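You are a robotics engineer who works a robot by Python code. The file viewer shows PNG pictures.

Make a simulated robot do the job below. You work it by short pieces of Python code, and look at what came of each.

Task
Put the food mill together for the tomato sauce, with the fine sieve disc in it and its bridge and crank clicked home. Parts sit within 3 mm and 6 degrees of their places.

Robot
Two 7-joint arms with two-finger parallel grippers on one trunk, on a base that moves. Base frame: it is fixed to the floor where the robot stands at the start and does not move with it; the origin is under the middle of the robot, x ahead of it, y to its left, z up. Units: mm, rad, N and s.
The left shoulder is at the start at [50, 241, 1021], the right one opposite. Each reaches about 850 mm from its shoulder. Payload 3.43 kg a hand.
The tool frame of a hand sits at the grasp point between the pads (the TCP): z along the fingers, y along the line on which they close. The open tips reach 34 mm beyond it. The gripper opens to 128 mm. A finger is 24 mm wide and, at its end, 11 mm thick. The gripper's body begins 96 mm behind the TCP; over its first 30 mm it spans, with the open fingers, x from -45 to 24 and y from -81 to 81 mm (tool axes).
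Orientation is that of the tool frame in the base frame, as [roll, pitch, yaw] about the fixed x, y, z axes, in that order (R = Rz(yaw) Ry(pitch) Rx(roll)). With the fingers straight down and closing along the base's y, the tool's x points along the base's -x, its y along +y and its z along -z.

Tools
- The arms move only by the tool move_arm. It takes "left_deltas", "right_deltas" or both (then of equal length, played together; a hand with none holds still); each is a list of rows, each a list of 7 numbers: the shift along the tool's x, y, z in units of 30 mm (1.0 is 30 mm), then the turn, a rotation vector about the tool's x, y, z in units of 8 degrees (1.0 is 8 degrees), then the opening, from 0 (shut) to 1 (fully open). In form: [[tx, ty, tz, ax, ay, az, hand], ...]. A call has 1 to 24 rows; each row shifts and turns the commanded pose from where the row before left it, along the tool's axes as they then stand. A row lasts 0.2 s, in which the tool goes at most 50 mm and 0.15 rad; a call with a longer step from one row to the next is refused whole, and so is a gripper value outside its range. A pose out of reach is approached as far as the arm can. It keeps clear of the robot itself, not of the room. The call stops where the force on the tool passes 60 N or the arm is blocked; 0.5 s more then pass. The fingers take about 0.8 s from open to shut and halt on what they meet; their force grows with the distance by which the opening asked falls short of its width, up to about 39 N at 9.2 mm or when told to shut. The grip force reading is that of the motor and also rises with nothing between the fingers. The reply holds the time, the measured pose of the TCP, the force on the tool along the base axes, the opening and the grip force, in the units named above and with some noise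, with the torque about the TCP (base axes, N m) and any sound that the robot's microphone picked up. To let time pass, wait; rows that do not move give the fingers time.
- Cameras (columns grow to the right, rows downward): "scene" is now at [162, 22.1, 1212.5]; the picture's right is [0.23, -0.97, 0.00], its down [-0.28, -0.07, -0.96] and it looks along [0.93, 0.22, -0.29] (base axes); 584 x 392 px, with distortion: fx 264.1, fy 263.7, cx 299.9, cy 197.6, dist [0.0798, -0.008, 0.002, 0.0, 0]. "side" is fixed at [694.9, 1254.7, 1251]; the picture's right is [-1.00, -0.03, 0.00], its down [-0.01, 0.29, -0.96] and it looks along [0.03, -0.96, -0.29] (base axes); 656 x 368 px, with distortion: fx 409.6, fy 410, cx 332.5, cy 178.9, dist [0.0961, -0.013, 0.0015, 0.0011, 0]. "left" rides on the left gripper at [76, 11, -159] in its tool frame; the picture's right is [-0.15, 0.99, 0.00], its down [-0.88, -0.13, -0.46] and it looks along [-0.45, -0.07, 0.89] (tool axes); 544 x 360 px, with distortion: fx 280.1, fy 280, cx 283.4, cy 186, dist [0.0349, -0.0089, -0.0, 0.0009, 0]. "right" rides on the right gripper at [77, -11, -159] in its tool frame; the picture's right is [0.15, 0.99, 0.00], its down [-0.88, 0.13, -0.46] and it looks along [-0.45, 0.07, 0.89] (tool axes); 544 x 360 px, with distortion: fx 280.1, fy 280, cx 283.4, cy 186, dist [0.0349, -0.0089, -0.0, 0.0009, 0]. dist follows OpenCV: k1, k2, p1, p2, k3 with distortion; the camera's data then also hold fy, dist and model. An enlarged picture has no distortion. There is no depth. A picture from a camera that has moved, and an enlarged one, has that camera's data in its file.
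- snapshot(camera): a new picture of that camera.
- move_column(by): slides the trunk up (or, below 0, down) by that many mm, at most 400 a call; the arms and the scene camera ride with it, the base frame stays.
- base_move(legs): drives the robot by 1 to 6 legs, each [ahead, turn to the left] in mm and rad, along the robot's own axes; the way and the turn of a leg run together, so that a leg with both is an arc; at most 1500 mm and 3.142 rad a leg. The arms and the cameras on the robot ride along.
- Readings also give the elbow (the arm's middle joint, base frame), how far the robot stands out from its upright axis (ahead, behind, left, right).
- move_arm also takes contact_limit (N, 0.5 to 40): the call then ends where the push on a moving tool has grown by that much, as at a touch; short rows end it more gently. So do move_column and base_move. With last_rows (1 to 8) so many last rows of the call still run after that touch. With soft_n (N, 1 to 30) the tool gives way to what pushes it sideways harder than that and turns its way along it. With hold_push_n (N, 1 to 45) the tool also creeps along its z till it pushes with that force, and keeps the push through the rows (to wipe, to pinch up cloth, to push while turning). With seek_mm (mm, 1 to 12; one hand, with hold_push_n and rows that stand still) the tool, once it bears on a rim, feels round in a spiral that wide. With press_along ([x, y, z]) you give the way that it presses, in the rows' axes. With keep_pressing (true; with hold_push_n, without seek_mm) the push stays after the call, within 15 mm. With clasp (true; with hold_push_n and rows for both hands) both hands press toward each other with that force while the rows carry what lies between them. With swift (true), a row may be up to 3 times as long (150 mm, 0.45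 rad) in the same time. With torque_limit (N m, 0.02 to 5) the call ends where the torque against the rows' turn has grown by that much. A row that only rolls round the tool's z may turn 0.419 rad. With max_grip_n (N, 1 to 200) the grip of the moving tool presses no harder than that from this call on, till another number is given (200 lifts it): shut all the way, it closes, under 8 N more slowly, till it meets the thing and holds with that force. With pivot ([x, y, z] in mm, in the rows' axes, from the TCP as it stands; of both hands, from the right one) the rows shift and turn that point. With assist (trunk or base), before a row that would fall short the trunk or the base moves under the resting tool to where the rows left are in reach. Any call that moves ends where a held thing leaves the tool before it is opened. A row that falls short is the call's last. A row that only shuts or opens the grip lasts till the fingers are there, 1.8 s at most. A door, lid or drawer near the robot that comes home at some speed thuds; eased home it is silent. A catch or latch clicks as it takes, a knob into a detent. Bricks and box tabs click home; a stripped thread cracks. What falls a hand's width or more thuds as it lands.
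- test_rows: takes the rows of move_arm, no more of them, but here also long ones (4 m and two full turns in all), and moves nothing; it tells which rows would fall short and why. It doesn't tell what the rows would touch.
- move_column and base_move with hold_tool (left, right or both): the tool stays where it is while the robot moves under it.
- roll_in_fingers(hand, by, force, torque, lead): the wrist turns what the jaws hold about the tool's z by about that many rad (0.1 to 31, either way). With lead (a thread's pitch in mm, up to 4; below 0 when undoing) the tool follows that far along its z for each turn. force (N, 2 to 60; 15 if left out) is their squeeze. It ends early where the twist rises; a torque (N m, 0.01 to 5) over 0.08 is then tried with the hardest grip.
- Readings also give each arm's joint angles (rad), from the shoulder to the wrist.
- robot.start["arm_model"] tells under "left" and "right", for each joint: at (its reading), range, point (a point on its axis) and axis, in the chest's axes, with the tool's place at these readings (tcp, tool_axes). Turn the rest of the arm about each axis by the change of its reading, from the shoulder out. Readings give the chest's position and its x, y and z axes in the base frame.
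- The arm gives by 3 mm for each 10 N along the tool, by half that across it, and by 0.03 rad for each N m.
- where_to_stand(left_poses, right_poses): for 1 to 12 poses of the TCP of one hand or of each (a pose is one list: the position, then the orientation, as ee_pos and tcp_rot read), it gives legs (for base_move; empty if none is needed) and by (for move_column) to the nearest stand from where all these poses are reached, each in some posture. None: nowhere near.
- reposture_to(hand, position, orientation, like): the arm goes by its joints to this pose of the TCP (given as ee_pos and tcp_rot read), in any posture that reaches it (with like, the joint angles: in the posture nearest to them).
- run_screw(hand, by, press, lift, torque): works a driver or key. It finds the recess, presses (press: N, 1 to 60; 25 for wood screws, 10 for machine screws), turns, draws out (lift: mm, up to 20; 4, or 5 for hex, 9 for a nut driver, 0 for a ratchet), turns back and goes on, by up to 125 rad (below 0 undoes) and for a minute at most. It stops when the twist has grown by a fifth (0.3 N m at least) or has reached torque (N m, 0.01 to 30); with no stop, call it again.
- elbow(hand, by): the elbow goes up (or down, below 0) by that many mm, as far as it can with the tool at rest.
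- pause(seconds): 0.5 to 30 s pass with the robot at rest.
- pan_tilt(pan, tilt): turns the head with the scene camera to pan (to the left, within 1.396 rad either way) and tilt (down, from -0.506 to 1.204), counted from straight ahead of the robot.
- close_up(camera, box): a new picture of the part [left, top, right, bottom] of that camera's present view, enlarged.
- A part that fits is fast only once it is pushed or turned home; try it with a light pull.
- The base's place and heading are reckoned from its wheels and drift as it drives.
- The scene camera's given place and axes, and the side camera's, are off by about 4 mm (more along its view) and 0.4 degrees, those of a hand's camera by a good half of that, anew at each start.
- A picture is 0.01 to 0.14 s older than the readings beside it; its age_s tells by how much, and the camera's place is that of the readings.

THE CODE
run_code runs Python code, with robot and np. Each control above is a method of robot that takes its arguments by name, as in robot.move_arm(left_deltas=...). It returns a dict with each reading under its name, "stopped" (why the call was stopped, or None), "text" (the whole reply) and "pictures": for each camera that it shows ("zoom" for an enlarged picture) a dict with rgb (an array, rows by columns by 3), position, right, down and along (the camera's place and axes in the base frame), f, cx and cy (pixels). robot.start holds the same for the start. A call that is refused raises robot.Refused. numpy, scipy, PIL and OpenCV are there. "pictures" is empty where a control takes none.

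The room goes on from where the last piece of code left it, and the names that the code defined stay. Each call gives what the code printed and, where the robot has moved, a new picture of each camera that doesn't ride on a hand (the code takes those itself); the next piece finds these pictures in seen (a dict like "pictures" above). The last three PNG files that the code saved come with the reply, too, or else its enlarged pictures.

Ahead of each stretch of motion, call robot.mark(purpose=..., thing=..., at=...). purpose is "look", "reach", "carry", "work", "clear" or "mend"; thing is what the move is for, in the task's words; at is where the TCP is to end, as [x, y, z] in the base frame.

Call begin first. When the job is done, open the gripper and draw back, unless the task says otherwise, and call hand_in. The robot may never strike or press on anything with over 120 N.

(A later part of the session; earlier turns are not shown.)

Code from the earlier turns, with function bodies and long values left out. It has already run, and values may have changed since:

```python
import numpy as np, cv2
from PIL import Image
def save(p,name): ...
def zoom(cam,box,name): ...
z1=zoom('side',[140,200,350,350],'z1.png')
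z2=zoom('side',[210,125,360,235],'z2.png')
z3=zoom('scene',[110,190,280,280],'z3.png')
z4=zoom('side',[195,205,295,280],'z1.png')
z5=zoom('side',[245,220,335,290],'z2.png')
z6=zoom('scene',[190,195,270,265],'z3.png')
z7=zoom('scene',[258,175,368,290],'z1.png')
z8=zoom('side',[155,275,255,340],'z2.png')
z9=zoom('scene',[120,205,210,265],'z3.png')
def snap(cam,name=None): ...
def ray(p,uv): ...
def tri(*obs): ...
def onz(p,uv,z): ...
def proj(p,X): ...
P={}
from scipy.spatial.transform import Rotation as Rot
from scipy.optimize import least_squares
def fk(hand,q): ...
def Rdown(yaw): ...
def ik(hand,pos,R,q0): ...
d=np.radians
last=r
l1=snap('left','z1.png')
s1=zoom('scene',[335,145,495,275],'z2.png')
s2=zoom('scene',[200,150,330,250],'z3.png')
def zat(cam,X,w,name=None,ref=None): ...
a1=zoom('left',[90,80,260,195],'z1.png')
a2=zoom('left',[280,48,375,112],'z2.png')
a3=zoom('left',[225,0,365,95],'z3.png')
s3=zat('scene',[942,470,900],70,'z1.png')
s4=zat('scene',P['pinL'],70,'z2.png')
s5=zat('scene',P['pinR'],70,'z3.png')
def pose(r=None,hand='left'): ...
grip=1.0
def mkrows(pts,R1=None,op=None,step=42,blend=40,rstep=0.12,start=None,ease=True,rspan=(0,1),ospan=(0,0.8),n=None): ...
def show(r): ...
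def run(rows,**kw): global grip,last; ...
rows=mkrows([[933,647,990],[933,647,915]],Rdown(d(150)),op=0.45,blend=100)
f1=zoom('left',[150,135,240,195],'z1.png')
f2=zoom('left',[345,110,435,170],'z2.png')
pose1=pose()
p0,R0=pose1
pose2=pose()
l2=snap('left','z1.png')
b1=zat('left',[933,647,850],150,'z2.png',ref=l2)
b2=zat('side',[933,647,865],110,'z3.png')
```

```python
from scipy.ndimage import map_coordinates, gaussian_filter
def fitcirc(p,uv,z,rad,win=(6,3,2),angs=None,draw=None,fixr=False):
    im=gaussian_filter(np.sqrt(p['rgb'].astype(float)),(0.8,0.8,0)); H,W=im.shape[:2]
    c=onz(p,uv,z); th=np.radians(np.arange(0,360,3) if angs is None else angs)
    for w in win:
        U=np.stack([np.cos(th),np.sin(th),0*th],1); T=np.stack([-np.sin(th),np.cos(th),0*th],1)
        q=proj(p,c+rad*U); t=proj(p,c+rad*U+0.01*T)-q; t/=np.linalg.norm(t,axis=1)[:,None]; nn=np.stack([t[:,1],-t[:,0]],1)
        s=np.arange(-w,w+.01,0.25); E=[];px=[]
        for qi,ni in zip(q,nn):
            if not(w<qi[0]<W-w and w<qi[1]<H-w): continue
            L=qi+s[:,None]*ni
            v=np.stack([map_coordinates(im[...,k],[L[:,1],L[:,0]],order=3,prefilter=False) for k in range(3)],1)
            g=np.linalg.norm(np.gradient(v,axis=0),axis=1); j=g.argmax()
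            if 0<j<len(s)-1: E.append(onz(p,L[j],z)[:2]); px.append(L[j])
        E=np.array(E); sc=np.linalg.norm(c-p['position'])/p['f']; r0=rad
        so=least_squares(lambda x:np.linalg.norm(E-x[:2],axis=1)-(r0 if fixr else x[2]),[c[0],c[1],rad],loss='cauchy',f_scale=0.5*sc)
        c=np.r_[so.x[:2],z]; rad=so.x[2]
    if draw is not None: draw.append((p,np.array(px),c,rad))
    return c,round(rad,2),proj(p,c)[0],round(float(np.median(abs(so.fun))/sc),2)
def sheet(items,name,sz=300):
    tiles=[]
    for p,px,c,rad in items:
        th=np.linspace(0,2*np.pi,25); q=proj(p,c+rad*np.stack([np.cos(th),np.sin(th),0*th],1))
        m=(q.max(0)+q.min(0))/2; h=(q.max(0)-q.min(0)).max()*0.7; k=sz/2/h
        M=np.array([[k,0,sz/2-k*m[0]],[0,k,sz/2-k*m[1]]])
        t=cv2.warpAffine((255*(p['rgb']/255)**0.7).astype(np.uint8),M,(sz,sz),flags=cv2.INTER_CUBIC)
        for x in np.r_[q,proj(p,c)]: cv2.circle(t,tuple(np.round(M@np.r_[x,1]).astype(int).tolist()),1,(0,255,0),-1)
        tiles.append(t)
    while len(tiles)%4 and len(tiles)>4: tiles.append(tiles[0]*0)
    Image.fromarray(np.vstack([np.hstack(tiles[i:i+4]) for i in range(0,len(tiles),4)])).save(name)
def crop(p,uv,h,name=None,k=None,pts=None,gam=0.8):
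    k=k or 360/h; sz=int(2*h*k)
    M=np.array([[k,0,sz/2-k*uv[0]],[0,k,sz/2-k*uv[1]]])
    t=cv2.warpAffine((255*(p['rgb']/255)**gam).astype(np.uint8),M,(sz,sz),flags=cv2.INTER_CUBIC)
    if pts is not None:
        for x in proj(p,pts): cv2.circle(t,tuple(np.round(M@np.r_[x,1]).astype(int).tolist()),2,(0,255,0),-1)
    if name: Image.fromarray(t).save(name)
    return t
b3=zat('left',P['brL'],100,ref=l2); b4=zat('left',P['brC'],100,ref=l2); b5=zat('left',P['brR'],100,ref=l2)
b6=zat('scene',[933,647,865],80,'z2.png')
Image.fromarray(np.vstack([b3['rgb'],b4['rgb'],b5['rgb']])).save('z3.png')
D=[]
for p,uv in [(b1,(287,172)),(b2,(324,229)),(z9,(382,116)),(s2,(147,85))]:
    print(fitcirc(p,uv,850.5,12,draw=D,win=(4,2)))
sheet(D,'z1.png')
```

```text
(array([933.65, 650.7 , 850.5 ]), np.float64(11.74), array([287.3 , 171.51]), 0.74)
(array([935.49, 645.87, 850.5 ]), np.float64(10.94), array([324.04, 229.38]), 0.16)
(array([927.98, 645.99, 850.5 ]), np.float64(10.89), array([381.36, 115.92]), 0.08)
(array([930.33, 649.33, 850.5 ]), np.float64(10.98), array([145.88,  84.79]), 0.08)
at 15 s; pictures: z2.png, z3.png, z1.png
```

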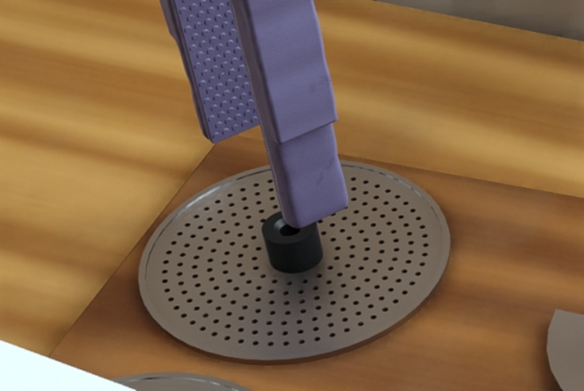

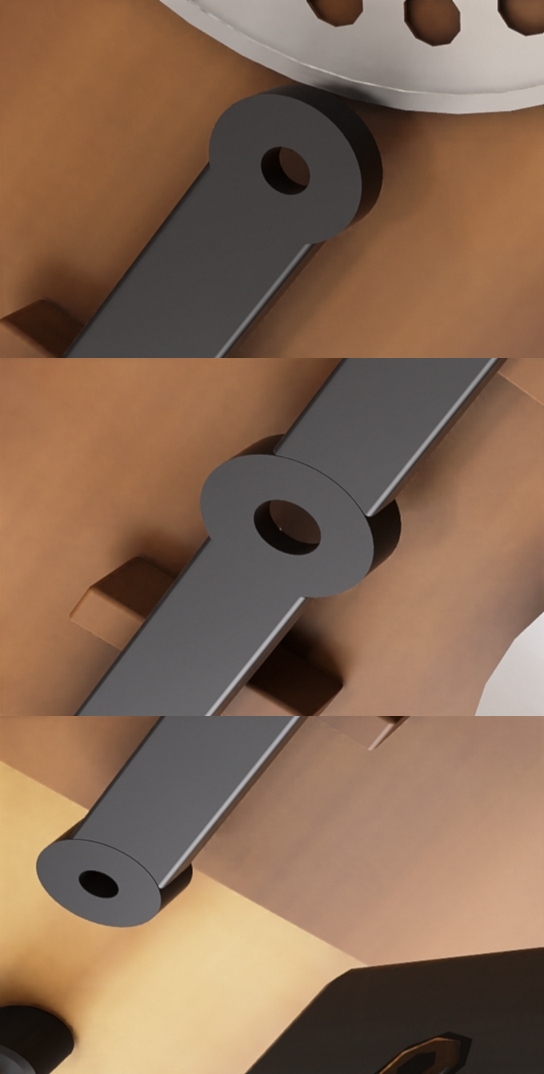

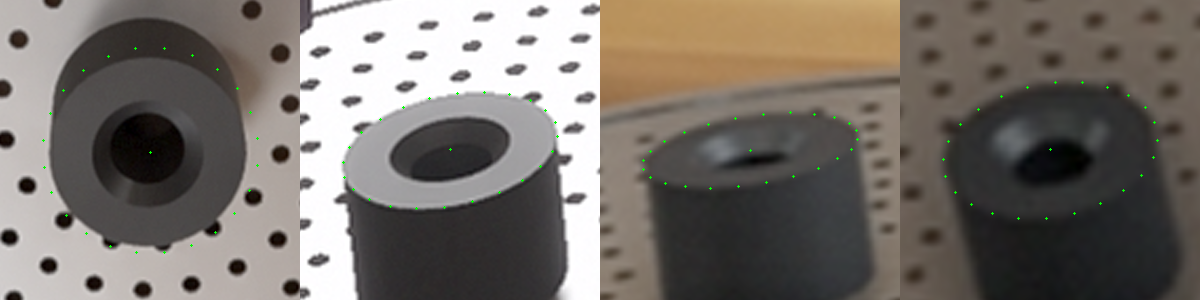

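```python
D=[]
def C(p,uv,z,rad,win=(4,2)):
    c,rr,q,e=fitcirc(p,uv,z,rad,draw=D,win=win); print(c,rr,q,e); return tuple(q)
OBS=[] # (group,pic,uv,name,sigma_px)
POSES={'h1':pose1,'h2':pose2}
def add(g,p,uv,name,s=1.0): OBS.append((g,p,uv,name,s))
add('h2',b1,C(b1,(287,173),850.5,6.2),'fine',.5); add('side',b2,(324.04,229.38),'fine',.5); add('old',z9,(381.36,115.92),'fine',.5); add('scene',s2,(145.88,84.79),'fine',.5)
for g,p,uv,n,rad in [('h2',b3,(285,170),'brL',3.7),('h2',b4,(287,168),'brC',5.7),('h2',b5,(98,168),'brR',3.7),
  ('h1',a3,(289,175),'brC',5.7),('h1',a3,(151,324),'brR',3.7),('side',z5,(207,303),'brL',3.7),('side',z5,(229,160),'brC',5.7),('side',z5,(246,47),'brR',3.7),
  ('scene',s2,(163,192),'brL',3.7),('scene',s2,(317,224),'brC',5.7),('scene',s2,(480,258),'brR',3.7),('h1',a3,(130,106),'knob',9),('side',z5,(433,54),'knob',9),('scene',s2,(328,307),'knob',9),('old',z6,(209,259),'knob',9)]:
    add(g,p,C(p,uv,877 if n=='knob' else 851,rad,(3,2)),n,.5)
sheet(D,'z1.png',200)
add('h1',a3,(444,7.5),'brL'); add('old',z6,(24,222),'brL'); add('old',z6,(210,233),'brC'); add('old',z6,(403,244),'brR')
add('h1',a1,(372,91),'pinL',1.5); add('h1',a1,(149.5,320),'pinR',1.5); add('scene',s4,(286,189.5),'pinL',1.5); add('scene',s5,(290,195),'pinR',1.5)
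add('side',z2,(361,117),'pinL'); add('side',z2,(374,55),'pinR'); add('old',z7,(146,78.5),'pinL'); add('old',z7,(429,93),'pinR')
add('side',z4,(228,44),'shaft'); add('old',z6,(266,43),'shaft'); add('scene',s3,(286,117),'shaft',1.5); add('h1',a2,(299,213),'shaft',1.5)
add('side',z1,(508,85),'bNR',1.5);add('old',z3,(456,293),'bNR',1.5);add('h1',a3,(10,201),'bNR',1.5)
add('side',z4,(115,158),'bFR',2);add('old',z6,(498,162),'bFR',2);add('scene',s4,(119,76),'bFR',2)
FING=[] # group,pic,uv,posekey,opening,sx,sy
for g,p,uv,k,op,sx,sy in [('h1',f1,(267,134),'h1',127.7,1,-1),('h1',f1,(316,298),'h1',127.7,-1,-1),('h1',f2,(168,134),'h1',127.7,1,1),('h1',f2,(168,316),'h1',127.7,-1,1),
 ('h2',b1,(117,188),'h2',57.1,1,-1),('h2',b1,(138,293),'h2',57.1,-1,-1),('h2',b1,(411,146),'h2',57.1,1,1),('h2',b1,(415,257),'h2',57.1,-1,1),
 ('side',b2,(378,69),'h2',57.1,-1,-1),('side',b2,(434,90),'h2',57.1,1,-1),('side',b2,(272,184),'h2',57.1,1,1),('scene',b6,(214,142),'h2',57.1,1,1)]:
    FING.append((g,p,uv,k,op,sx,sy))
CAL={}
def corr(g,p,cal=None,Rt=None):
    cal=cal or CAL
    q=dict(p)
    if g.startswith('h'):
        Rt=POSES[g][1] if Rt is None else Rt
        dt=Rt@cal['hand'][:3]; dr=Rt@cal['hand'][3:]
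        if g in cal and g!='hand':
            dt=dt+cal[g][:3]+np.cross(cal[g][3:],p['position']-POSES[g][0]); dr=dr+cal[g][3:]
    else: dt,dr=cal[g][:3],cal[g][3:]
    R=Rot.from_rotvec(dr).as_matrix()
    q['position']=p['position']+dt
    for k in('right','down','along'): q[k]=R@p[k]
    return q
Q={'fine':P['fine'],'brL':P['brL'],'brC':P['brC'],'brR':P['brR'],'knob':P['knob'],'pinL':P['pinL'],'pinR':P['pinR'],'shaft':P['shaft top'],'bNR':P['board NR'],'bFR':P['board FR']}
LEVEL=[('brL','brC'),('brR','brC'),('pinL','pinR'),('bNR','bFR')]
def BA(verbose=True):
    global CAL,FG
    gs=['hand','side','scene','old']+list(POSES); names=list(Q)
    sig={'hand':[1.5]*3+[.003]*3,'side':[6]*3+[.007]*3,'scene':[4]*3+[.006]*3,'old':[6]*3+[.007]*3}
    for k in POSES: sig[k]=[.4]*3+[.001]*3
    def un(x):
        cal={g:x[6*i:6*i+6]*sig[g] for i,g in enumerate(gs)}; o=6*len(gs)
        return cal,{n:Q[n]+x[o+3*i:o+3*i+3] for i,n in enumerate(names)},x[-3:]
    def f(x):
        cal,pts,fg=un(x); res=[]
        for g,p,uv,n,s in OBS: res+=list((proj(corr(g,p,cal),pts[n])[0]-uv)/s)
        for g,p,uv,k,op,sx,sy in FING:
            v=POSES[k][1]@[sx*(12+fg[0]),sy*(op/2+fg[1]),34+fg[2]]
            X=POSES[k][0]+v+cal[k][:3]+np.cross(cal[k][3:],v)
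            res+=list((proj(corr(g,p,cal),X)[0]-uv)/2)
        for a,b in LEVEL: res.append((pts[a][2]-pts[b][2])/0.2)
        return np.r_[res,x[:6*len(gs)],fg/[1,1,0.5]]
    s=least_squares(f,np.zeros(6*len(gs)+3*len(names)+3),loss='soft_l1',f_scale=2)
    CAL,pts,FG=un(s.x); Q.update(pts)
    cov=np.sqrt(np.diag(np.linalg.inv(s.jac.T@s.jac)))
    if verbose:
        for g in gs: print(g,CAL[g][:3],np.degrees(CAL[g][3:]))
        for i,n in enumerate(names): print(n,Q[n],cov[6*len(gs)+3*i:][:3])
        print('fg',FG,'rms',np.sqrt(np.mean(s.fun**2)))
        for i,o in enumerate(OBS+FING):
            if np.abs(s.fun[2*i:2*i+2]).max()>2: print('big',o[0],o[2],o[3],s.fun[2*i:2*i+2])
BA()
```

```text
[933.62 650.37 850.5 ] 6.08 [286.09 172.24] 0.04
[838.95 576.59 851.  ] 3.47 [285.23 170.36] 0.05
[851.36 466.39 851.  ] 5.33 [287.17 169.07] 0.07
[863.8  356.02 851.  ] 3.38 [ 98.34 167.83] 0.12
[851.96 463.9  851.  ] 5.26 [288.32 175.72] 0.08
[864.16 353.78 851.  ] 3.03 [151.37 323.19] 0.16
[840.   570.42 851.  ] 3.28 [207.8  303.21] 0.1
[852.02 459.36 851.  ] 5.14 [229.09 159.3 ] 0.12
[864.03 348.32 851.  ] 3.12 [245.8   46.47] 0.13
[835.85 575.72 851.  ] 2.93 [162.63 191.73] 0.14
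[847.87 463.36 851.  ] 5.32 [316.48 224.26] 0.1
[860.77 351.85 851.  ] 3.03 [479.22 257.48] 0.05
[774.62 417.71 877.  ] 9.03 [130.77 108.37] 0.05
[774.24 413.82 877.  ] 8.96 [432.14  55.45] 0.2
[770.63 416.35 877.  ] 8.96 [327.46 306.09] 0.07
[770.48 414.61 877.  ] 9.13 [208.08 259.25] 0.22
hand [ 0.75 -0.46 -0.72] [ 0.01  0.06 -0.09]
side [-3.83  4.35 -0.5 ] [0.   0.26 0.28]
scene [ 2.25  4.32 -4.17] [-0.17 -0.15 -0.12]
old [ 2.16  7.37 -2.06] [-0.15 -0.08 -0.21]
h1 [ 0.02 -0.03  0.09] [-0.01  0.    0.02]
h2 [-0.03 -0.05 -0.04] [ 0.01  0.   -0.01]
fine [933.48 649.84 847.79] [0.45 0.43 0.77]
brL [837.71 575.55 849.74] [0.48 0.44 0.78]
brC [850.37 464.31 849.59] [0.55 0.52 0.78]
brR [863.02 353.28 849.64] [0.67 0.66 0.8 ]
knob [772.95 417.63 875.66] [0.63 0.6  0.85]
pinL [ 821.72  268.9  1000.37] [0.85 0.84 0.99]
pinR [ 837.24   46.35 1000.39] [1.16 1.21 1.  ]
shaft [942.35 471.53 933.27] [0.58 0.58 0.81]
bNR [761.51 329.25 828.16] [1.   1.01 1.05]
bFR [1037.14  360.79  828.17] [1.15 0.92 1.05]
fg [-0.32  0.94  0.  ] rms 0.5290757244160725
big h2 (411, 146) h2 [-1.81  2.32]
at 15 s; pictures: z1.png
```

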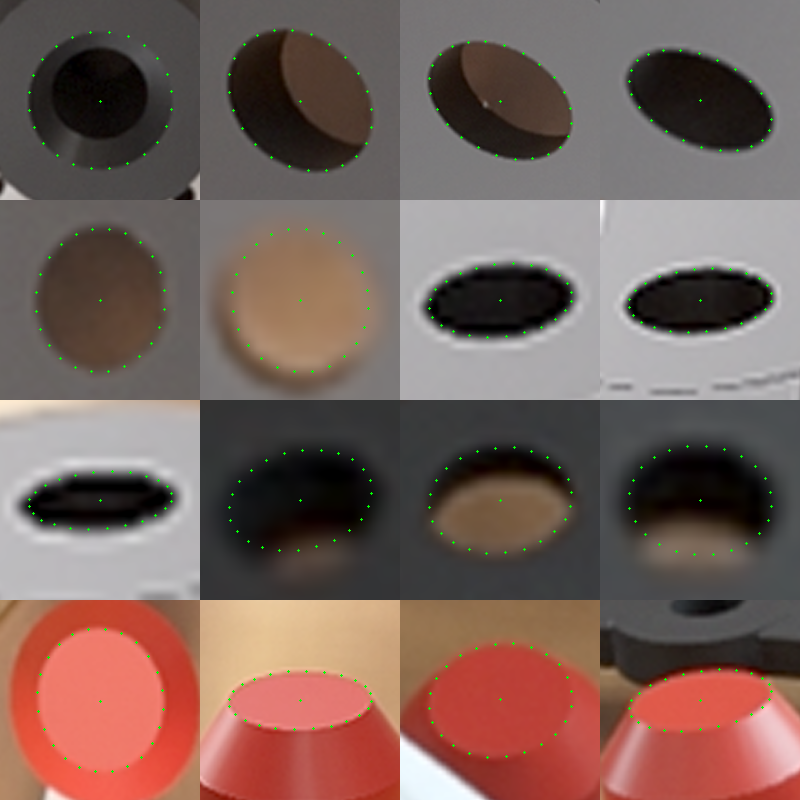

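```python
D=[]
A1=corr('h1',a1); S1=corr('scene',s1); Z2=corr('side',z2); Z7=corr('old',z7); L2=corr('h2',l2); B2=corr('side',b2)
mc=(Q['pinL']+Q['pinR'])/2; print(mc)
for z in (905,910,915,920):
    print(z,[round(np.linalg.norm(onz(A1,uv,z)[:2]-mc[:2]),1) for uv in [(222,150),(285,91),(380,180),(290,239)]],[round(np.linalg.norm(onz(S1,uv,z)[:2]-mc[:2]),1) for uv in [(227,213),(329,298),(165,258)]])
print('disc',fitcirc(L2,proj(L2,[933.5,649.8,831])[0],831,64,draw=D))
print('disc',fitcirc(B2,proj(B2,[933.5,649.8,831])[0],831,64,draw=D))
for p in (A1,S1):
    print('rim',fitcirc(p,proj(p,[*mc[:2],986])[0],986,98,draw=D))
sheet(D,'z1.png')
for z in (828,830,832): print(z,proj(B2,[933.5-4,649.8+10.2,z]))
for z in (905,910,915): print(z,proj(Z2,[mc[0]-8,mc[1]+66,z]),proj(Z7,[mc[0]-66,mc[1]-12,z]))
```

```text
[ 829.48  157.62 1000.38]
905 [np.float64(56.3), np.float64(55.0), np.float64(55.9), np.float64(56.8)] [np.float64(57.2), np.float64(56.3), np.float64(55.5)]
910 [np.float64(54.5), np.float64(56.0), np.float64(57.0), np.float64(54.4)] [np.float64(52.9), np.float64(54.9), np.float64(56.3)]
915 [np.float64(52.8), np.float64(57.0), np.float64(58.2), np.float64(52.0)] [np.float64(48.8), np.float64(54.0), np.float64(57.3)]
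920 [np.float64(51.1), np.float64(58.1), np.float64(59.4), np.float64(49.7)] [np.float64(44.8), np.float64(53.3), np.float64(58.6)]
disc (array([933.59, 649.28, 831.  ]), np.float64(63.6), array([287.21, 140.97]), 0.02)
disc (array([933.45, 649.59, 831.  ]), np.float64(62.55), array([329.52, 279.99]), 0.77)
rim (array([829.5 , 155.68, 986.  ]), np.float64(97.24), array([260.23, 207.37]), 0.12)
rim (array([832.34, 157.25, 986.  ]), np.float64(96.86), array([279.84, 195.57]), 0.29)
828 [[331.92 311.1 ]]
830 [[331.32 305.  ]]
832 [[330.72 298.88]]
905 [[370.64 220.39]] [[280.48 234.92]]
910 [[370.51 214.35]] [[280.57 228.78]]
915 [[370.39 208.28]] [[280.66 222.62]]
at 15 s; pictures: z1.png
```

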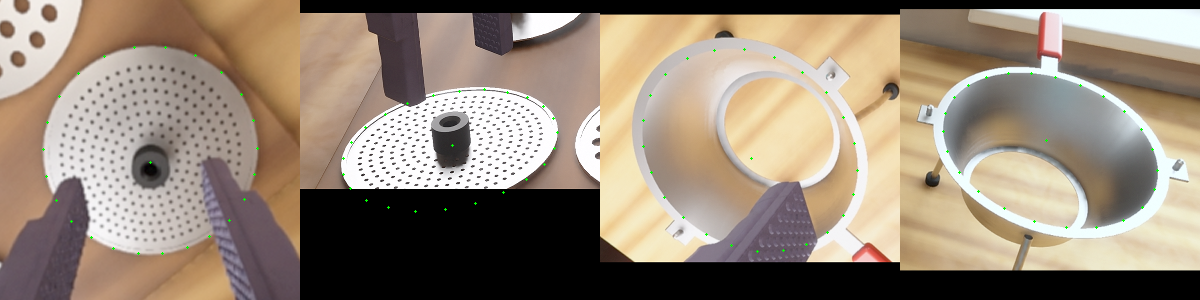

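```python
robot.mark(purpose="reach",thing="fine sieve disc",at=[933.5,649.8,868])
rows=mkrows([[933.5,649.8,885],[933.5,649.8,868]],Rdown(d(150)),op=0.36,step=16)
rows+=[[0,0,0,0,0,0,0]]
r=run(rows)
POSES['h3']=pose()
l3=snap('left','z1.png')
c1=zat('left',Q['fine'],100,'z2.png',ref=l3)
c2=zat('side',[933,647,855],110,'z3.png')
```

```text
t: 16.9
left_ee_pos: [936.4, 646.6, 881.8]
left_tcp_rot: [-3.14, 0.011, 2.613]
left_ft_force: [-3.5, -3.7, 22.1]
left_wrist_torque: [-0.29, -0.05, -0.06]
left_opening: 0.0
left_grasp_force: 30.2
left_joint angles: [0.188, 1.454, -0.386, 1.126, 1.56, -1.339, -0.419]
left_elbow: [642.0, 662.4, 1183.7]
left joints allow a turn about the tool's z of: [2.443, -3.316]
chest position: [301.6, 224.4, 1221.7]
at 17 s; pictures: scene, side, z1.png, z2.png, z3.png
```

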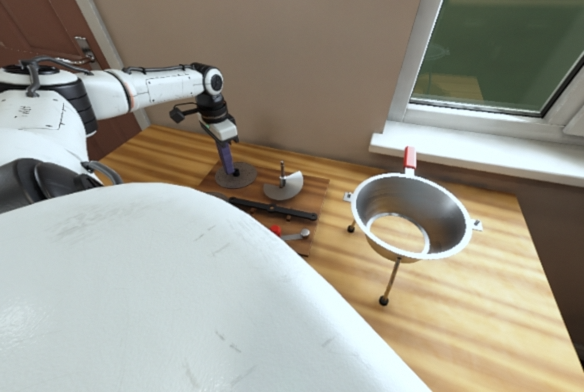

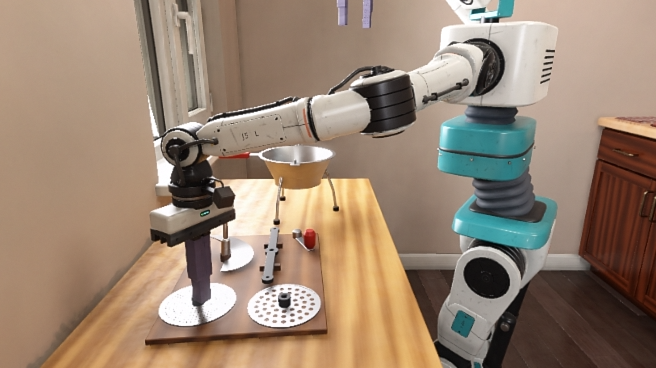

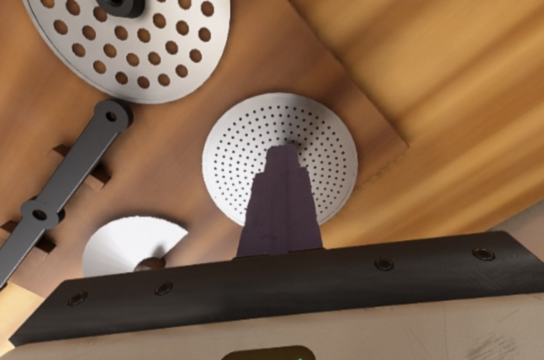

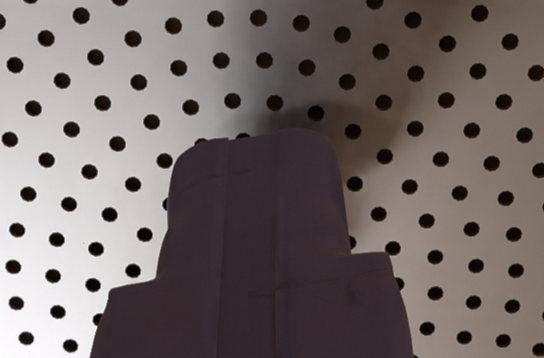

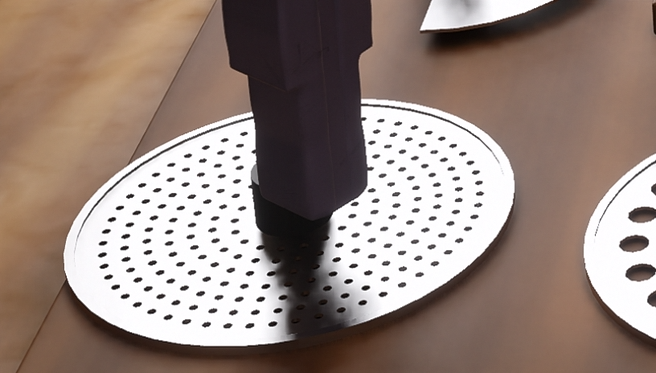

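```python
print(np.array(rows)); print(r['stopped']); print(r['text'])
CAL['h3']=np.zeros(6)
L3=corr('h3',l3); C2=corr('side',c2); D=[]
print(fitcirc(L3,(281,172),831,63.6,draw=D,win=(10,6,3,2),fixr=False))
print(fitcirc(C2,(293,213),831,63.6,draw=D,win=(10,6,3,2),fixr=False))
sheet(D,'z1.png')
print(proj(L3,Q['brL']),proj(L3,Q['brC']))
c3=zat('scene',[933,647,865],80,'z2.png')
```

```text
[[-0.    0.03  0.26 -0.    0.    0.01  0.43]
 [-0.01  0.06  0.51 -0.    0.    0.01  0.39]
 [-0.    0.03  0.51 -0.    0.    0.01  0.36]
 [ 0.    0.    0.26 -0.    0.    0.01  0.36]
 [ 0.    0.    0.    0.    0.    0.    0.  ]]
None
t: 16.9
left_ee_pos: [936.4, 646.6, 881.8]
left_tcp_rot: [-3.14, 0.011, 2.613]
left_ft_force: [-3.5, -3.7, 22.1]
left_wrist_torque: [-0.29, -0.05, -0.06]
left_opening: 0.0
left_grasp_force: 30.2
left_joint angles: [0.188, 1.454, -0.386, 1.126, 1.56, -1.339, -0.419]
left_elbow: [642.0, 662.4, 1183.7]
right_ee_pos: [674.7, -8.9, 1360.5]
right_tcp_rot: [3.137, 0.004, 2.618]
right_ft_force: [0.6, -0.5, 1.1]
right_wrist_torque: [0.01, 0.03, -0.03]
right_opening: 127.8
right_grasp_force: 0.1
right_joint angles: [2.447, -0.063, -1.876, 0.714, 2.424, -2.007, 0.834]
right_elbow: [421.8, -74.7, 1455.9]
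left joints allow a turn about the tool's z of: [2.443, -3.316]
trunk travel left (down, up): [-393.0, 8.0]
robot x, y, heading: [300.3, 223.3, -0.527]
stands out: [486.0, 280.0, 745.0, 298.0]
chest position: [301.6, 224.4, 1221.7]
chest axes: [[0.8662, -0.4997, 0.0015], [0.4997, 0.8662, 0.0032], [-0.0029, -0.002, 1.0]]
head pan, tilt: [0.902, 0.798]
(array([948.13, 631.8 , 831.  ]), np.float64(63.24), array([279.43, 172.74]), 0.05)
(array([948.44, 630.6 , 831.  ]), np.float64(63.24), array([294.5 , 211.66]), 0.24)
[[109.82 115.14]] [[ 37.9  214.72]]
at 17 s; pictures: z1.png, z2.png
```

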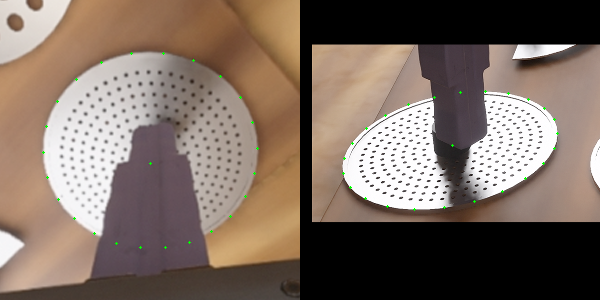

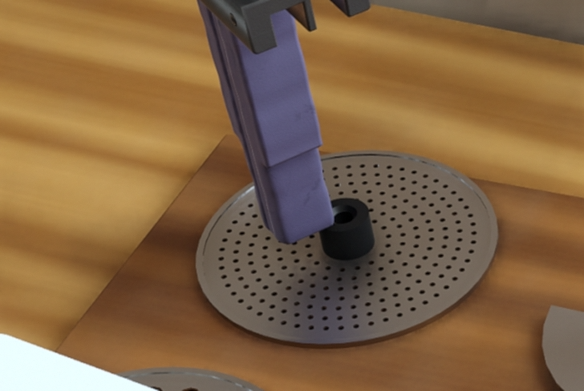

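```python
del POSES['h3']
robot.mark(purpose="mend",thing="fine sieve disc",at=[948.2,631.3,908])
p0,_=pose()
rows=mkrows([[p0[0],p0[1],904],[948.2,631.3,909]],Rdown(d(150)),op=0.5,step=11,blend=8,ospan=(0.55,1))
print(np.array(rows))
r=run(rows)
POSES['h3']=pose()
l3=snap('left','z1.png')
c1=zat('left',[948.2,631.3,848],130,'z2.png',ref=l3)
c2=zat('side',[948,631,860],110,'z3.png')
L3=corr('h3',l3); C1=corr('h3',c1); C2=corr('side',c2)
print(fitcirc(L3,proj(L3,[948.2,631.3,831])[0],831,63.6,win=(10,6,3,2)))
print(fitcirc(C1,proj(C1,[948.2,631.3,847.8])[0],847.8,6.1,win=(6,3,2)))
print(fitcirc(C2,proj(C2,[948.2,631.3,847.8])[0],847.8,11,win=(4,3,2)))
```

```text
[[-0.   -0.   -0.11 -0.    0.01 -0.    0.  ]
 [-0.   -0.   -0.22 -0.    0.01 -0.01  0.  ]
 [-0.04 -0.02 -0.33 -0.    0.02 -0.01  0.  ]
 [-0.26 -0.11 -0.16 -0.    0.02 -0.01  0.22]
 [-0.2  -0.08 -0.06 -0.    0.01 -0.01  0.41]
 [-0.1  -0.04 -0.03 -0.    0.01 -0.    0.5 ]]
t: 18.6
left_ee_pos: [946.3, 634.1, 895.6]
left_tcp_rot: [-3.141, -0.012, 2.619]
left_ft_force: [0.1, -0.4, 0.3]
left_wrist_torque: [-0.03, -0.01, -0.03]
left_opening: 63.7
left_grasp_force: 0.0
left_joint angles: [0.321, 1.396, -0.377, 1.122, 1.438, -1.464, -0.379]
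left_elbow: [652.5, 652.4, 1172.0]
left joints allow a turn about the tool's z of: [2.618, -3.316]
chest position: [303.3, 227.4, 1221.4]
(array([947.87, 632.19, 831.  ]), np.float64(63.62), array([283.98, 149.05]), 0.03)
(array([948.15, 632.02, 847.8 ]), np.float64(5.5), array([276.33, 180.3 ]), 0.46)
(array([947.32, 632.44, 847.8 ]), np.float64(10.84), array([326.89, 212.27]), 0.9)
at 19 s; pictures: scene, side, z1.png, z2.png, z3.png
```

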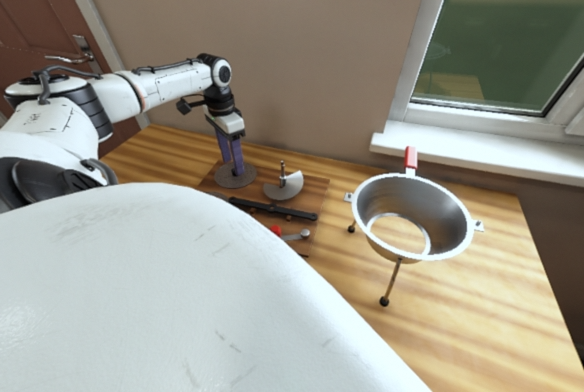

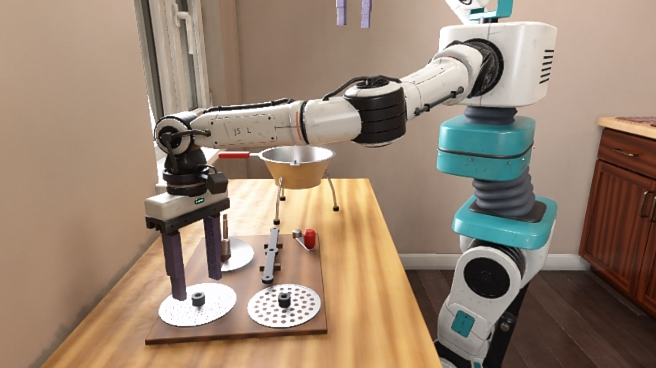

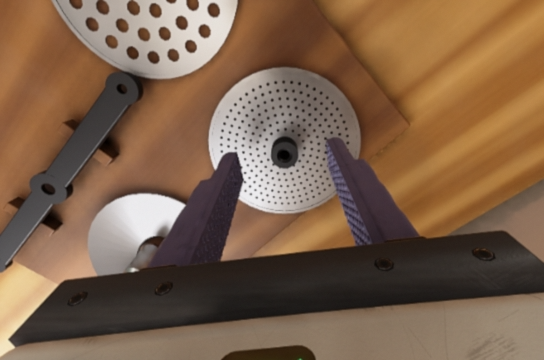

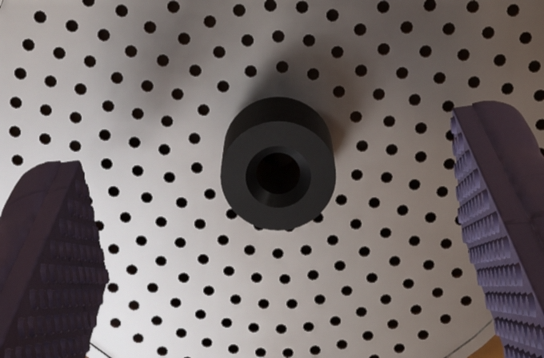

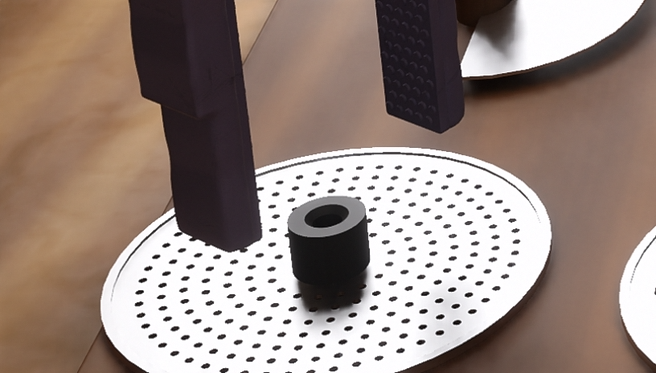

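```python
def integ(start,rows):
    p,R=start
    for w in rows:
        p=p+R@(np.array(w[:3])*30); R=R@Rot.from_rotvec(np.array(w[3:6])*np.radians(8)).as_matrix()
    return p,R
robot.mark(purpose="reach",thing="fine sieve disc",at=[948,632.2,868])
rows=mkrows([[947.8,632.1,882],[947.8,632.1,868]],Rdown(d(150)),op=0.4,step=10)
r=run(rows,contact_limit=6); print(r['stopped'])
POSES['h4']=pose()
l4=snap('left','z1.png')
c2=zat('side',[948,631,860],110,'z3.png')
L4=corr('h4',l4)
c=fitcirc(L4,proj(L4,[948,632,831])[0],831,63.6,win=(10,6,3,2)); print(c, POSES['h4'][1].T@(c[0]-POSES['h4'][0]))
```

```text
t: 20.1
left_ee_pos: [948.0, 632.9, 867.3]
left_tcp_rot: [-3.141, -0.004, 2.623]
left_ft_force: [0.0, -0.1, 0.0]
left_wrist_torque: [-0.01, 0.02, 0.02]
left_opening: 50.7
left_grasp_force: 0.1
left_joint angles: [0.309, 1.349, -0.389, 1.087, 1.414, -1.415, -0.393]
left_elbow: [650.5, 649.9, 1154.7]
left joints allow a turn about the tool's z of: [2.618, -3.316]
chest position: [303.3, 227.4, 1221.4]
None
(array([947.7 , 633.63, 831.  ]), np.float64(63.65), array([284.42, 158.99]), 0.01) [ 0.47  0.51 36.3 ]
at 20 s; pictures: scene, side, z1.png, z3.png
```

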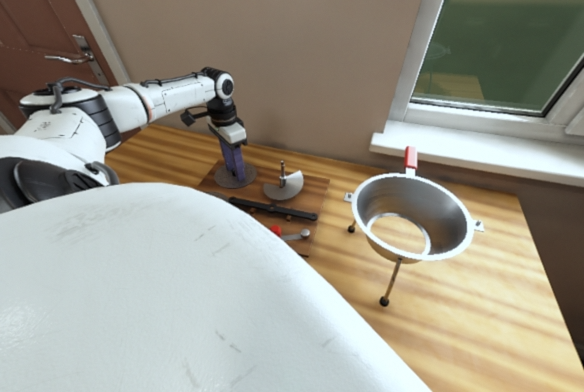

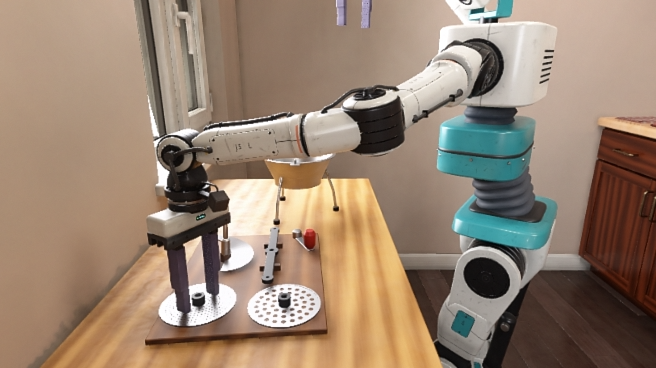

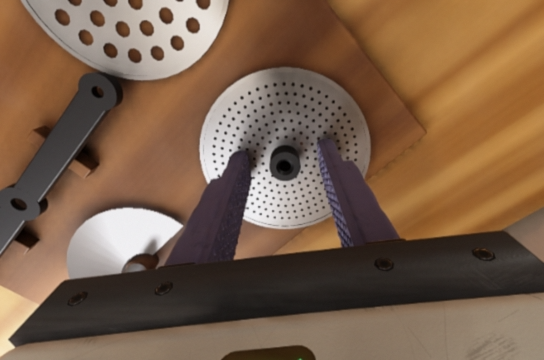

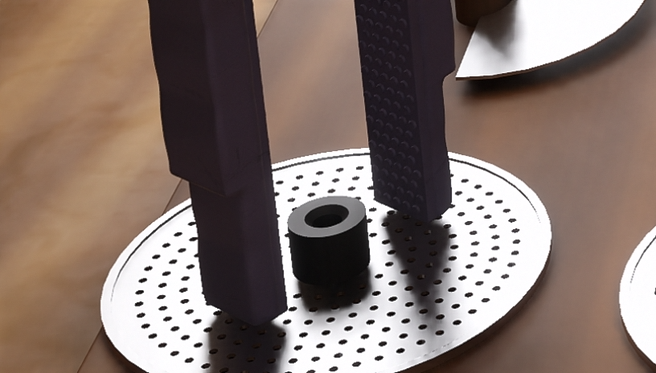

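```python
r=run([[0,0,0,0,0,0,0]],max_grip_n=20)
POSES['h5']=pose()
l5=snap('left','z1.png')
c2=zat('side',[948,631,860],110,'z3.png')
L5=corr('h5',l5)
c=fitcirc(L5,proj(L5,[948,632,831])[0],831,63.6,win=(10,6,3,2)); print(c, POSES['h5'][1].T@(c[0]-POSES['h5'][0]))
p0,_=pose()
rows=mkrows([[p0[0],p0[1],1010],[860,330,1075],[mc[0],mc[1],1075],[mc[0],mc[1],1040]],Rdown(d(150)),blend=[60,80,25],step=40)
print(len(rows)); print(robot.test_rows(left_deltas=rows)['text'])
```

```text
t: 21.9
left_ee_pos: [947.9, 632.4, 867.1]
left_tcp_rot: [3.141, -0.004, 2.621]
left_ft_force: [0.3, 0.5, -1.3]
left_mean force: [0.18, 0.25, 0.07]
left_wrist_torque: [-0.03, -0.03, 0.03]
left_opening: 21.3
left_grasp_force: 18.5
left_joint angles: [0.305, 1.349, -0.387, 1.091, 1.414, -1.414, -0.389]
left_elbow: [650.5, 649.9, 1154.7]
left joints allow a turn about the tool's z of: [2.618, -3.316]
chest position: [303.3, 227.4, 1221.4]
(array([945.44, 633.1 , 831.  ]), np.float64(63.27), array([282.9 , 158.76]), 0.02) [ 2.34 -0.64 36.11]
19
every row is in reach
at 22 s; pictures: scene, side, z1.png, z3.png
```

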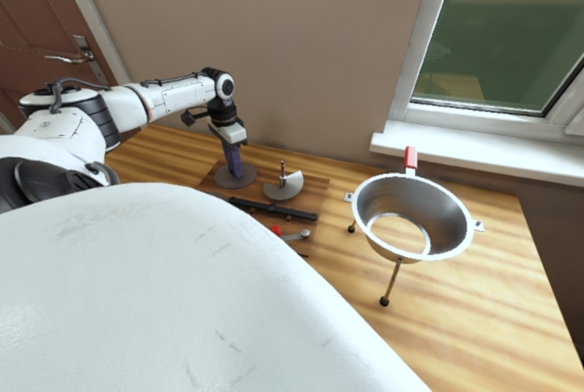

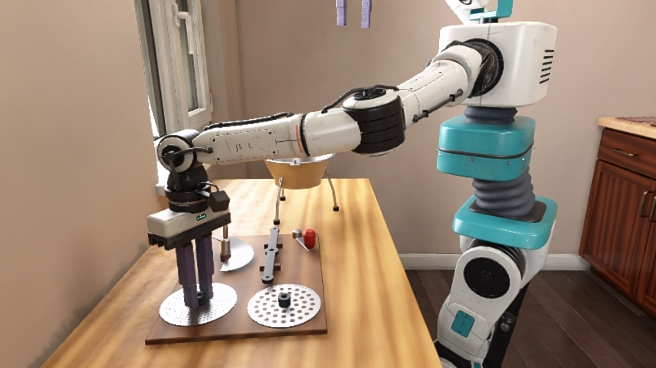

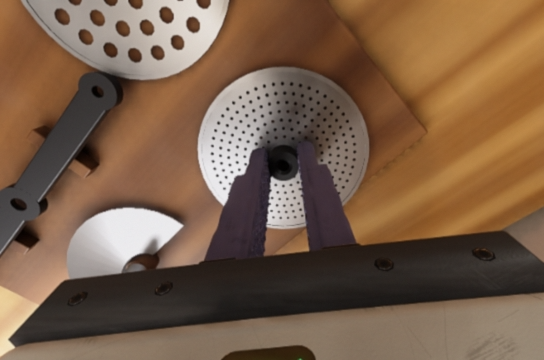

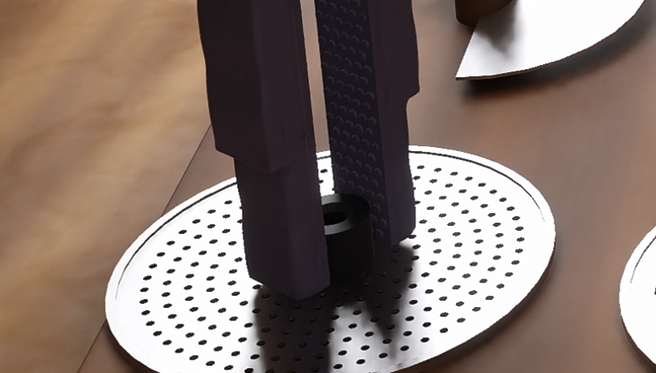

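```python
robot.mark(purpose="carry",thing="fine sieve disc",at=[float(mc[0]),float(mc[1]),949])
r=run(rows); print(r['stopped'])
POSES['h6']=pose()
l6=snap('left','z1.png')
e1=zat('left',Q['pinL'],90,ref=l6); e2=zat('left',Q['pinR'],90,ref=l6); e3=zat('left',[*mc[:2],1004],280,ref=l6)
Image.fromarray(np.vstack([e1['rgb'],e2['rgb'],e3['rgb']])).save('z2.png')
e4=zat('side',[*mc[:2],990],110,'z3.png')
e5=zat('scene',[*mc[:2],990],160)
```

```text
t: 26.0
left_ee_pos: [828.5, 157.1, 1040.8]
left_tcp_rot: [3.142, 0.003, 2.619]
left_ft_force: [-1.0, 0.3, -0.8]
left_wrist_torque: [-0.01, 0.01, -0.01]
left_opening: 21.2
left_grasp_force: 18.2
left_joint angles: [1.536, 0.705, -1.347, 1.649, 1.557, -1.772, 0.941]
left_elbow: [777.6, 445.0, 1217.3]
left joints allow a turn about the tool's z of: [3.84, -2.094]
chest position: [304.1, 225.4, 1219.7]
None
at 26 s; pictures: scene, side, z1.png, z2.png, z3.png
```

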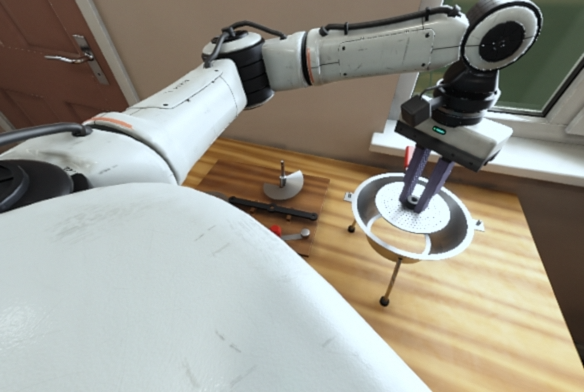

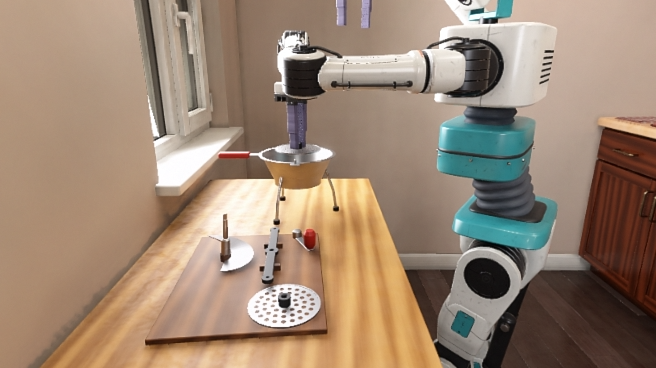

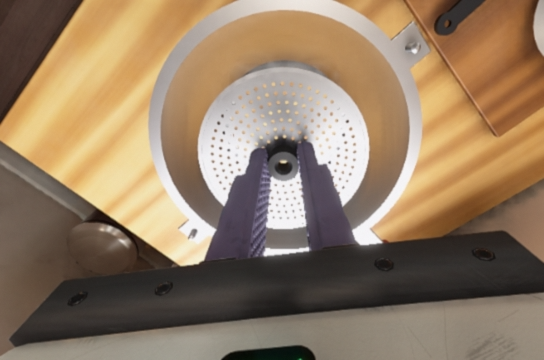

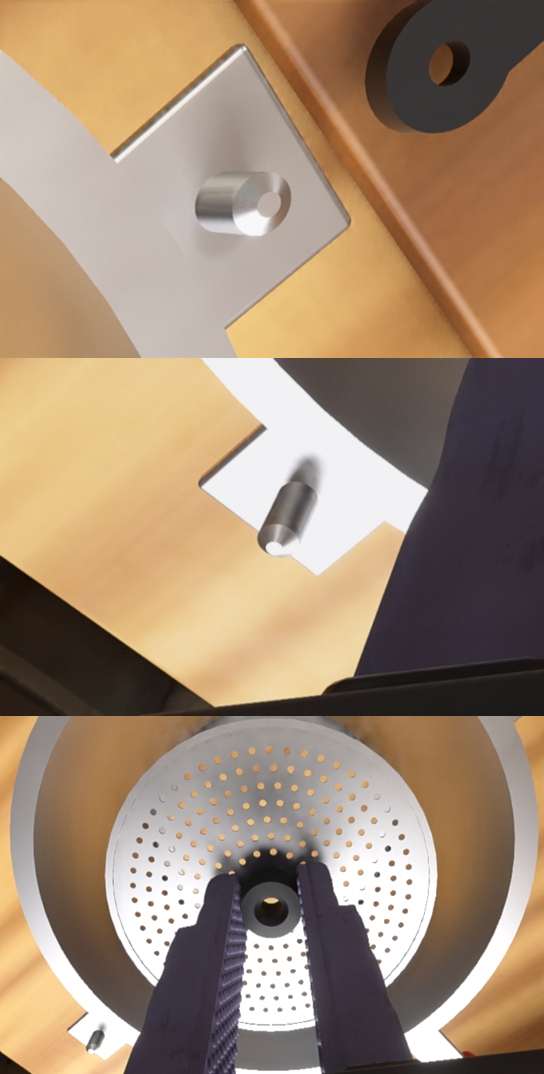

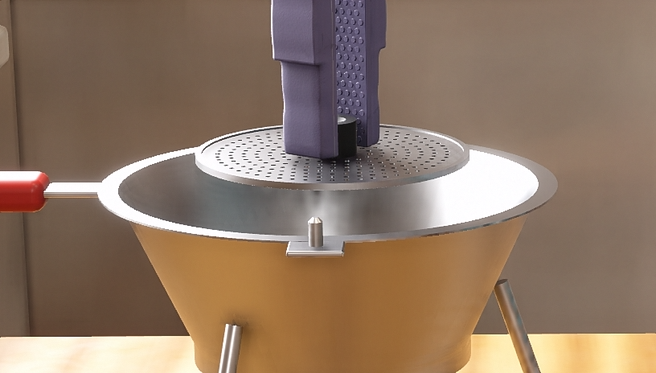

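```python
for k in ('h3','h4','h5'): POSES.pop(k,None)
D=[]
add('h6',e1,(269,204.5),'pinL',.7); add('h6',e2,(274,189.5),'pinR',.7); add('side',e4,(314.7,217.5),'pinL',.7)
add('h6',e1,C(e1,(449,64),849.6,3.45,(3,2)),'brR',.5)
BA()
mc=(Q['pinL']+Q['pinR'])/2; print('mc',mc,np.linalg.norm(Q['pinL']-Q['pinR']))
L6=corr('h6',l6); E3=corr('h6',e3); E4=corr('side',e4); p6,R6=POSES['h6']
for z in (988,989,990): print('rim',fitcirc(L6,proj(L6,[*mc[:2],z])[0],z,96.5,win=(4,2)),fitcirc(L6,proj(L6,[*mc[:2],z])[0],z,105,win=(4,2)))
print('disc',fitcirc(E3,proj(E3,p6+R6@[2.3,-.6,36])[0],p6[2]-36,63.5,draw=D,win=(4,2)))
print('hub',fitcirc(E3,(271,193),p6[2]-19.3,6.1,draw=D,win=(3,2)))
print('disc side',fitcirc(E4,proj(E4,p6+R6@[2.3,-.6,36])[0],p6[2]-36,63.5,draw=D,win=(4,2)))
sheet(D,'z1.png')
```

```text
[865.18 350.83 849.6 ] 3.5 [448.91  62.97] 0.1
hand [ 1.07 -0.82 -1.07] [-0.05  0.02 -0.2 ]
side [-5.26  4.82 -0.34] [0.   0.25 0.39]
scene [ 2.42  3.9  -3.52] [-0.26 -0.16 -0.05]
old [ 1.95  5.92 -1.62] [-0.21 -0.1  -0.15]
h1 [ 0.06 -0.27  0.12] [-0.06 -0.    0.02]
h2 [ 0.11 -0.09 -0.26] [ 0.01 -0.   -0.01]
h6 [-0.18  0.28  0.17] [0.05 0.   0.02]
fine [933.7  649.74 847.35] [0.44 0.43 0.74]
brL [837.86 575.2  849.37] [0.42 0.39 0.73]
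brC [850.75 463.86 849.23] [0.41 0.4  0.74]
brR [863.67 352.62 849.23] [0.44 0.45 0.75]
knob [773.31 417.09 875.38] [0.45 0.44 0.78]
pinL [ 822.37  268.59 1000.63] [0.4  0.4  0.82]
pinR [ 838.39   45.55 1000.62] [0.56 0.66 0.84]
shaft [942.79 471.34 933.09] [0.48 0.47 0.78]
bNR [762.07 328.56 827.83] [0.83 0.88 1.01]
bFR [1038.04  360.49  827.84] [1.02 0.77 1.01]
fg [-0.28  1.05  0.05] rms 0.5530771292524407
big h1 (267, 134) h1 [-0.35 -2.28]
big h2 (411, 146) h2 [-1.57  2.3 ]
mc [ 830.38  157.07 1000.63] 223.61116437950247
rim (array([830.02, 156.95, 988.  ]), np.float64(96.77), array([284.52, 153.46]), 0.05) (array([830.38, 156.78, 988.  ]), np.float64(106.25), array([284.63, 153.91]), 0.01)
rim (array([829.72, 157.17, 989.  ]), np.float64(96.31), array([284.51, 153.47]), 0.04) (array([830.1 , 156.99, 989.  ]), np.float64(105.74), array([284.63, 153.95]), 0.14)
rim (array([829.41, 157.41, 990.  ]), np.float64(95.84), array([284.52, 153.45]), 0.14) (array([829.77, 157.22, 990.  ]), np.float64(105.24), array([284.62, 153.92]), 0.03)
disc (array([ 827.94,  157.24, 1004.8 ]), np.float64(62.93), array([270.79, 179.86]), 0.16)
hub (array([ 827.06,  157.9 , 1021.5 ]), np.float64(5.99), array([270.78, 194.5 ]), 0.02)
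disc side (array([ 827.68,  160.16, 1004.8 ]), np.float64(62.67), array([333.22, 151.53]), 0.64)
at 26 s; pictures: z1.png
```

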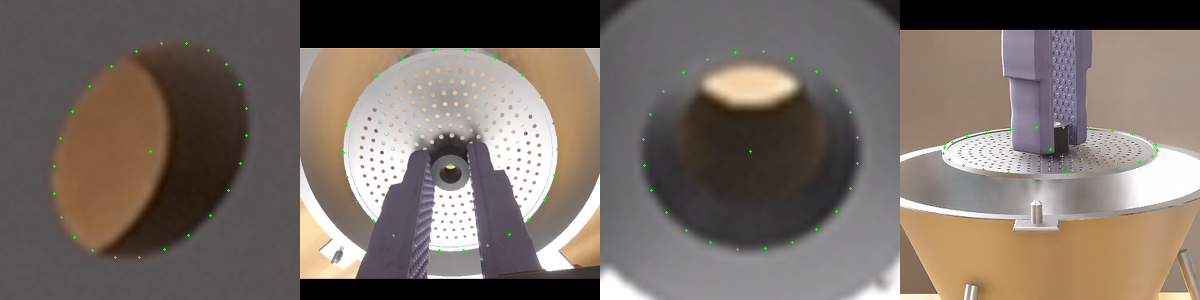

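```python
T=[831.2,156.6]
r=run(mkrows([[*T,1000],[*T,966]],Rdown(d(150)),step=25))
r=run(mkrows([[*T,958],[*T,943]],Rdown(d(150)),step=3,ease=False),contact_limit=4); print(r['stopped'])
def live(p):
    return corr('hand',p,Rt=pose()[1])
l7=snap('left','z1.png'); L7=live(l7); p7,R7=pose()
g1=zat('left',[*mc[:2],912],230,'z2.png',ref=l7)
g2=zat('scene',[*mc[:2],925],100,'z3.png')
print('hub',fitcirc(live(g1),proj(live(g1),[*mc[:2],p7[2]-19.6])[0],p7[2]-19.6,6.0,win=(4,3,2)))
```

```text
t: 27.2
left_ee_pos: [830.4, 156.9, 965.7]
left_tcp_rot: [3.14, 0.003, 2.611]
left_ft_force: [-1.0, 0.9, -0.9]
left_wrist_torque: [-0.02, -0.03, -0.01]
left_opening: 21.2
left_grasp_force: 17.9
left_joint angles: [1.417, 0.714, -1.422, 1.651, 1.456, -1.628, 0.92]
left_elbow: [773.9, 451.2, 1187.7]
left joints allow a turn about the tool's z of: [3.84, -2.094]
chest position: [302.6, 226.9, 1221.3]
t: 29.6
left_ee_pos: [831.7, 156.3, 946.3]
left_tcp_rot: [3.139, -0.001, 2.622]
left_ft_force: [-1.3, 0.2, 0.8]
left_wrist_torque: [0.02, -0.02, 0.01]
left_opening: 21.2
left_grasp_force: 18.1
left_joint angles: [1.382, 0.712, -1.433, 1.641, 1.429, -1.595, 0.92]
left_elbow: [773.2, 453.3, 1180.1]
left joints allow a turn about the tool's z of: [3.84, -2.094]
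chest position: [302.5, 227.0, 1221.3]
stopped in row 8 (left hand): the force on the tool changed by as much as was asked; the commanded pose now lies on the row's line, as far along as the tool got
stopped in row 8 (left hand): the force on the tool changed by as much as was asked; the commanded pose now lies on the row's line, as far along as the tool got
hub (array([829.46, 158.36, 926.7 ]), np.float64(6.06), array([275.18, 194.87]), 0.02)
at 30 s; pictures: scene, side, z1.png, z2.png, z3.png
```

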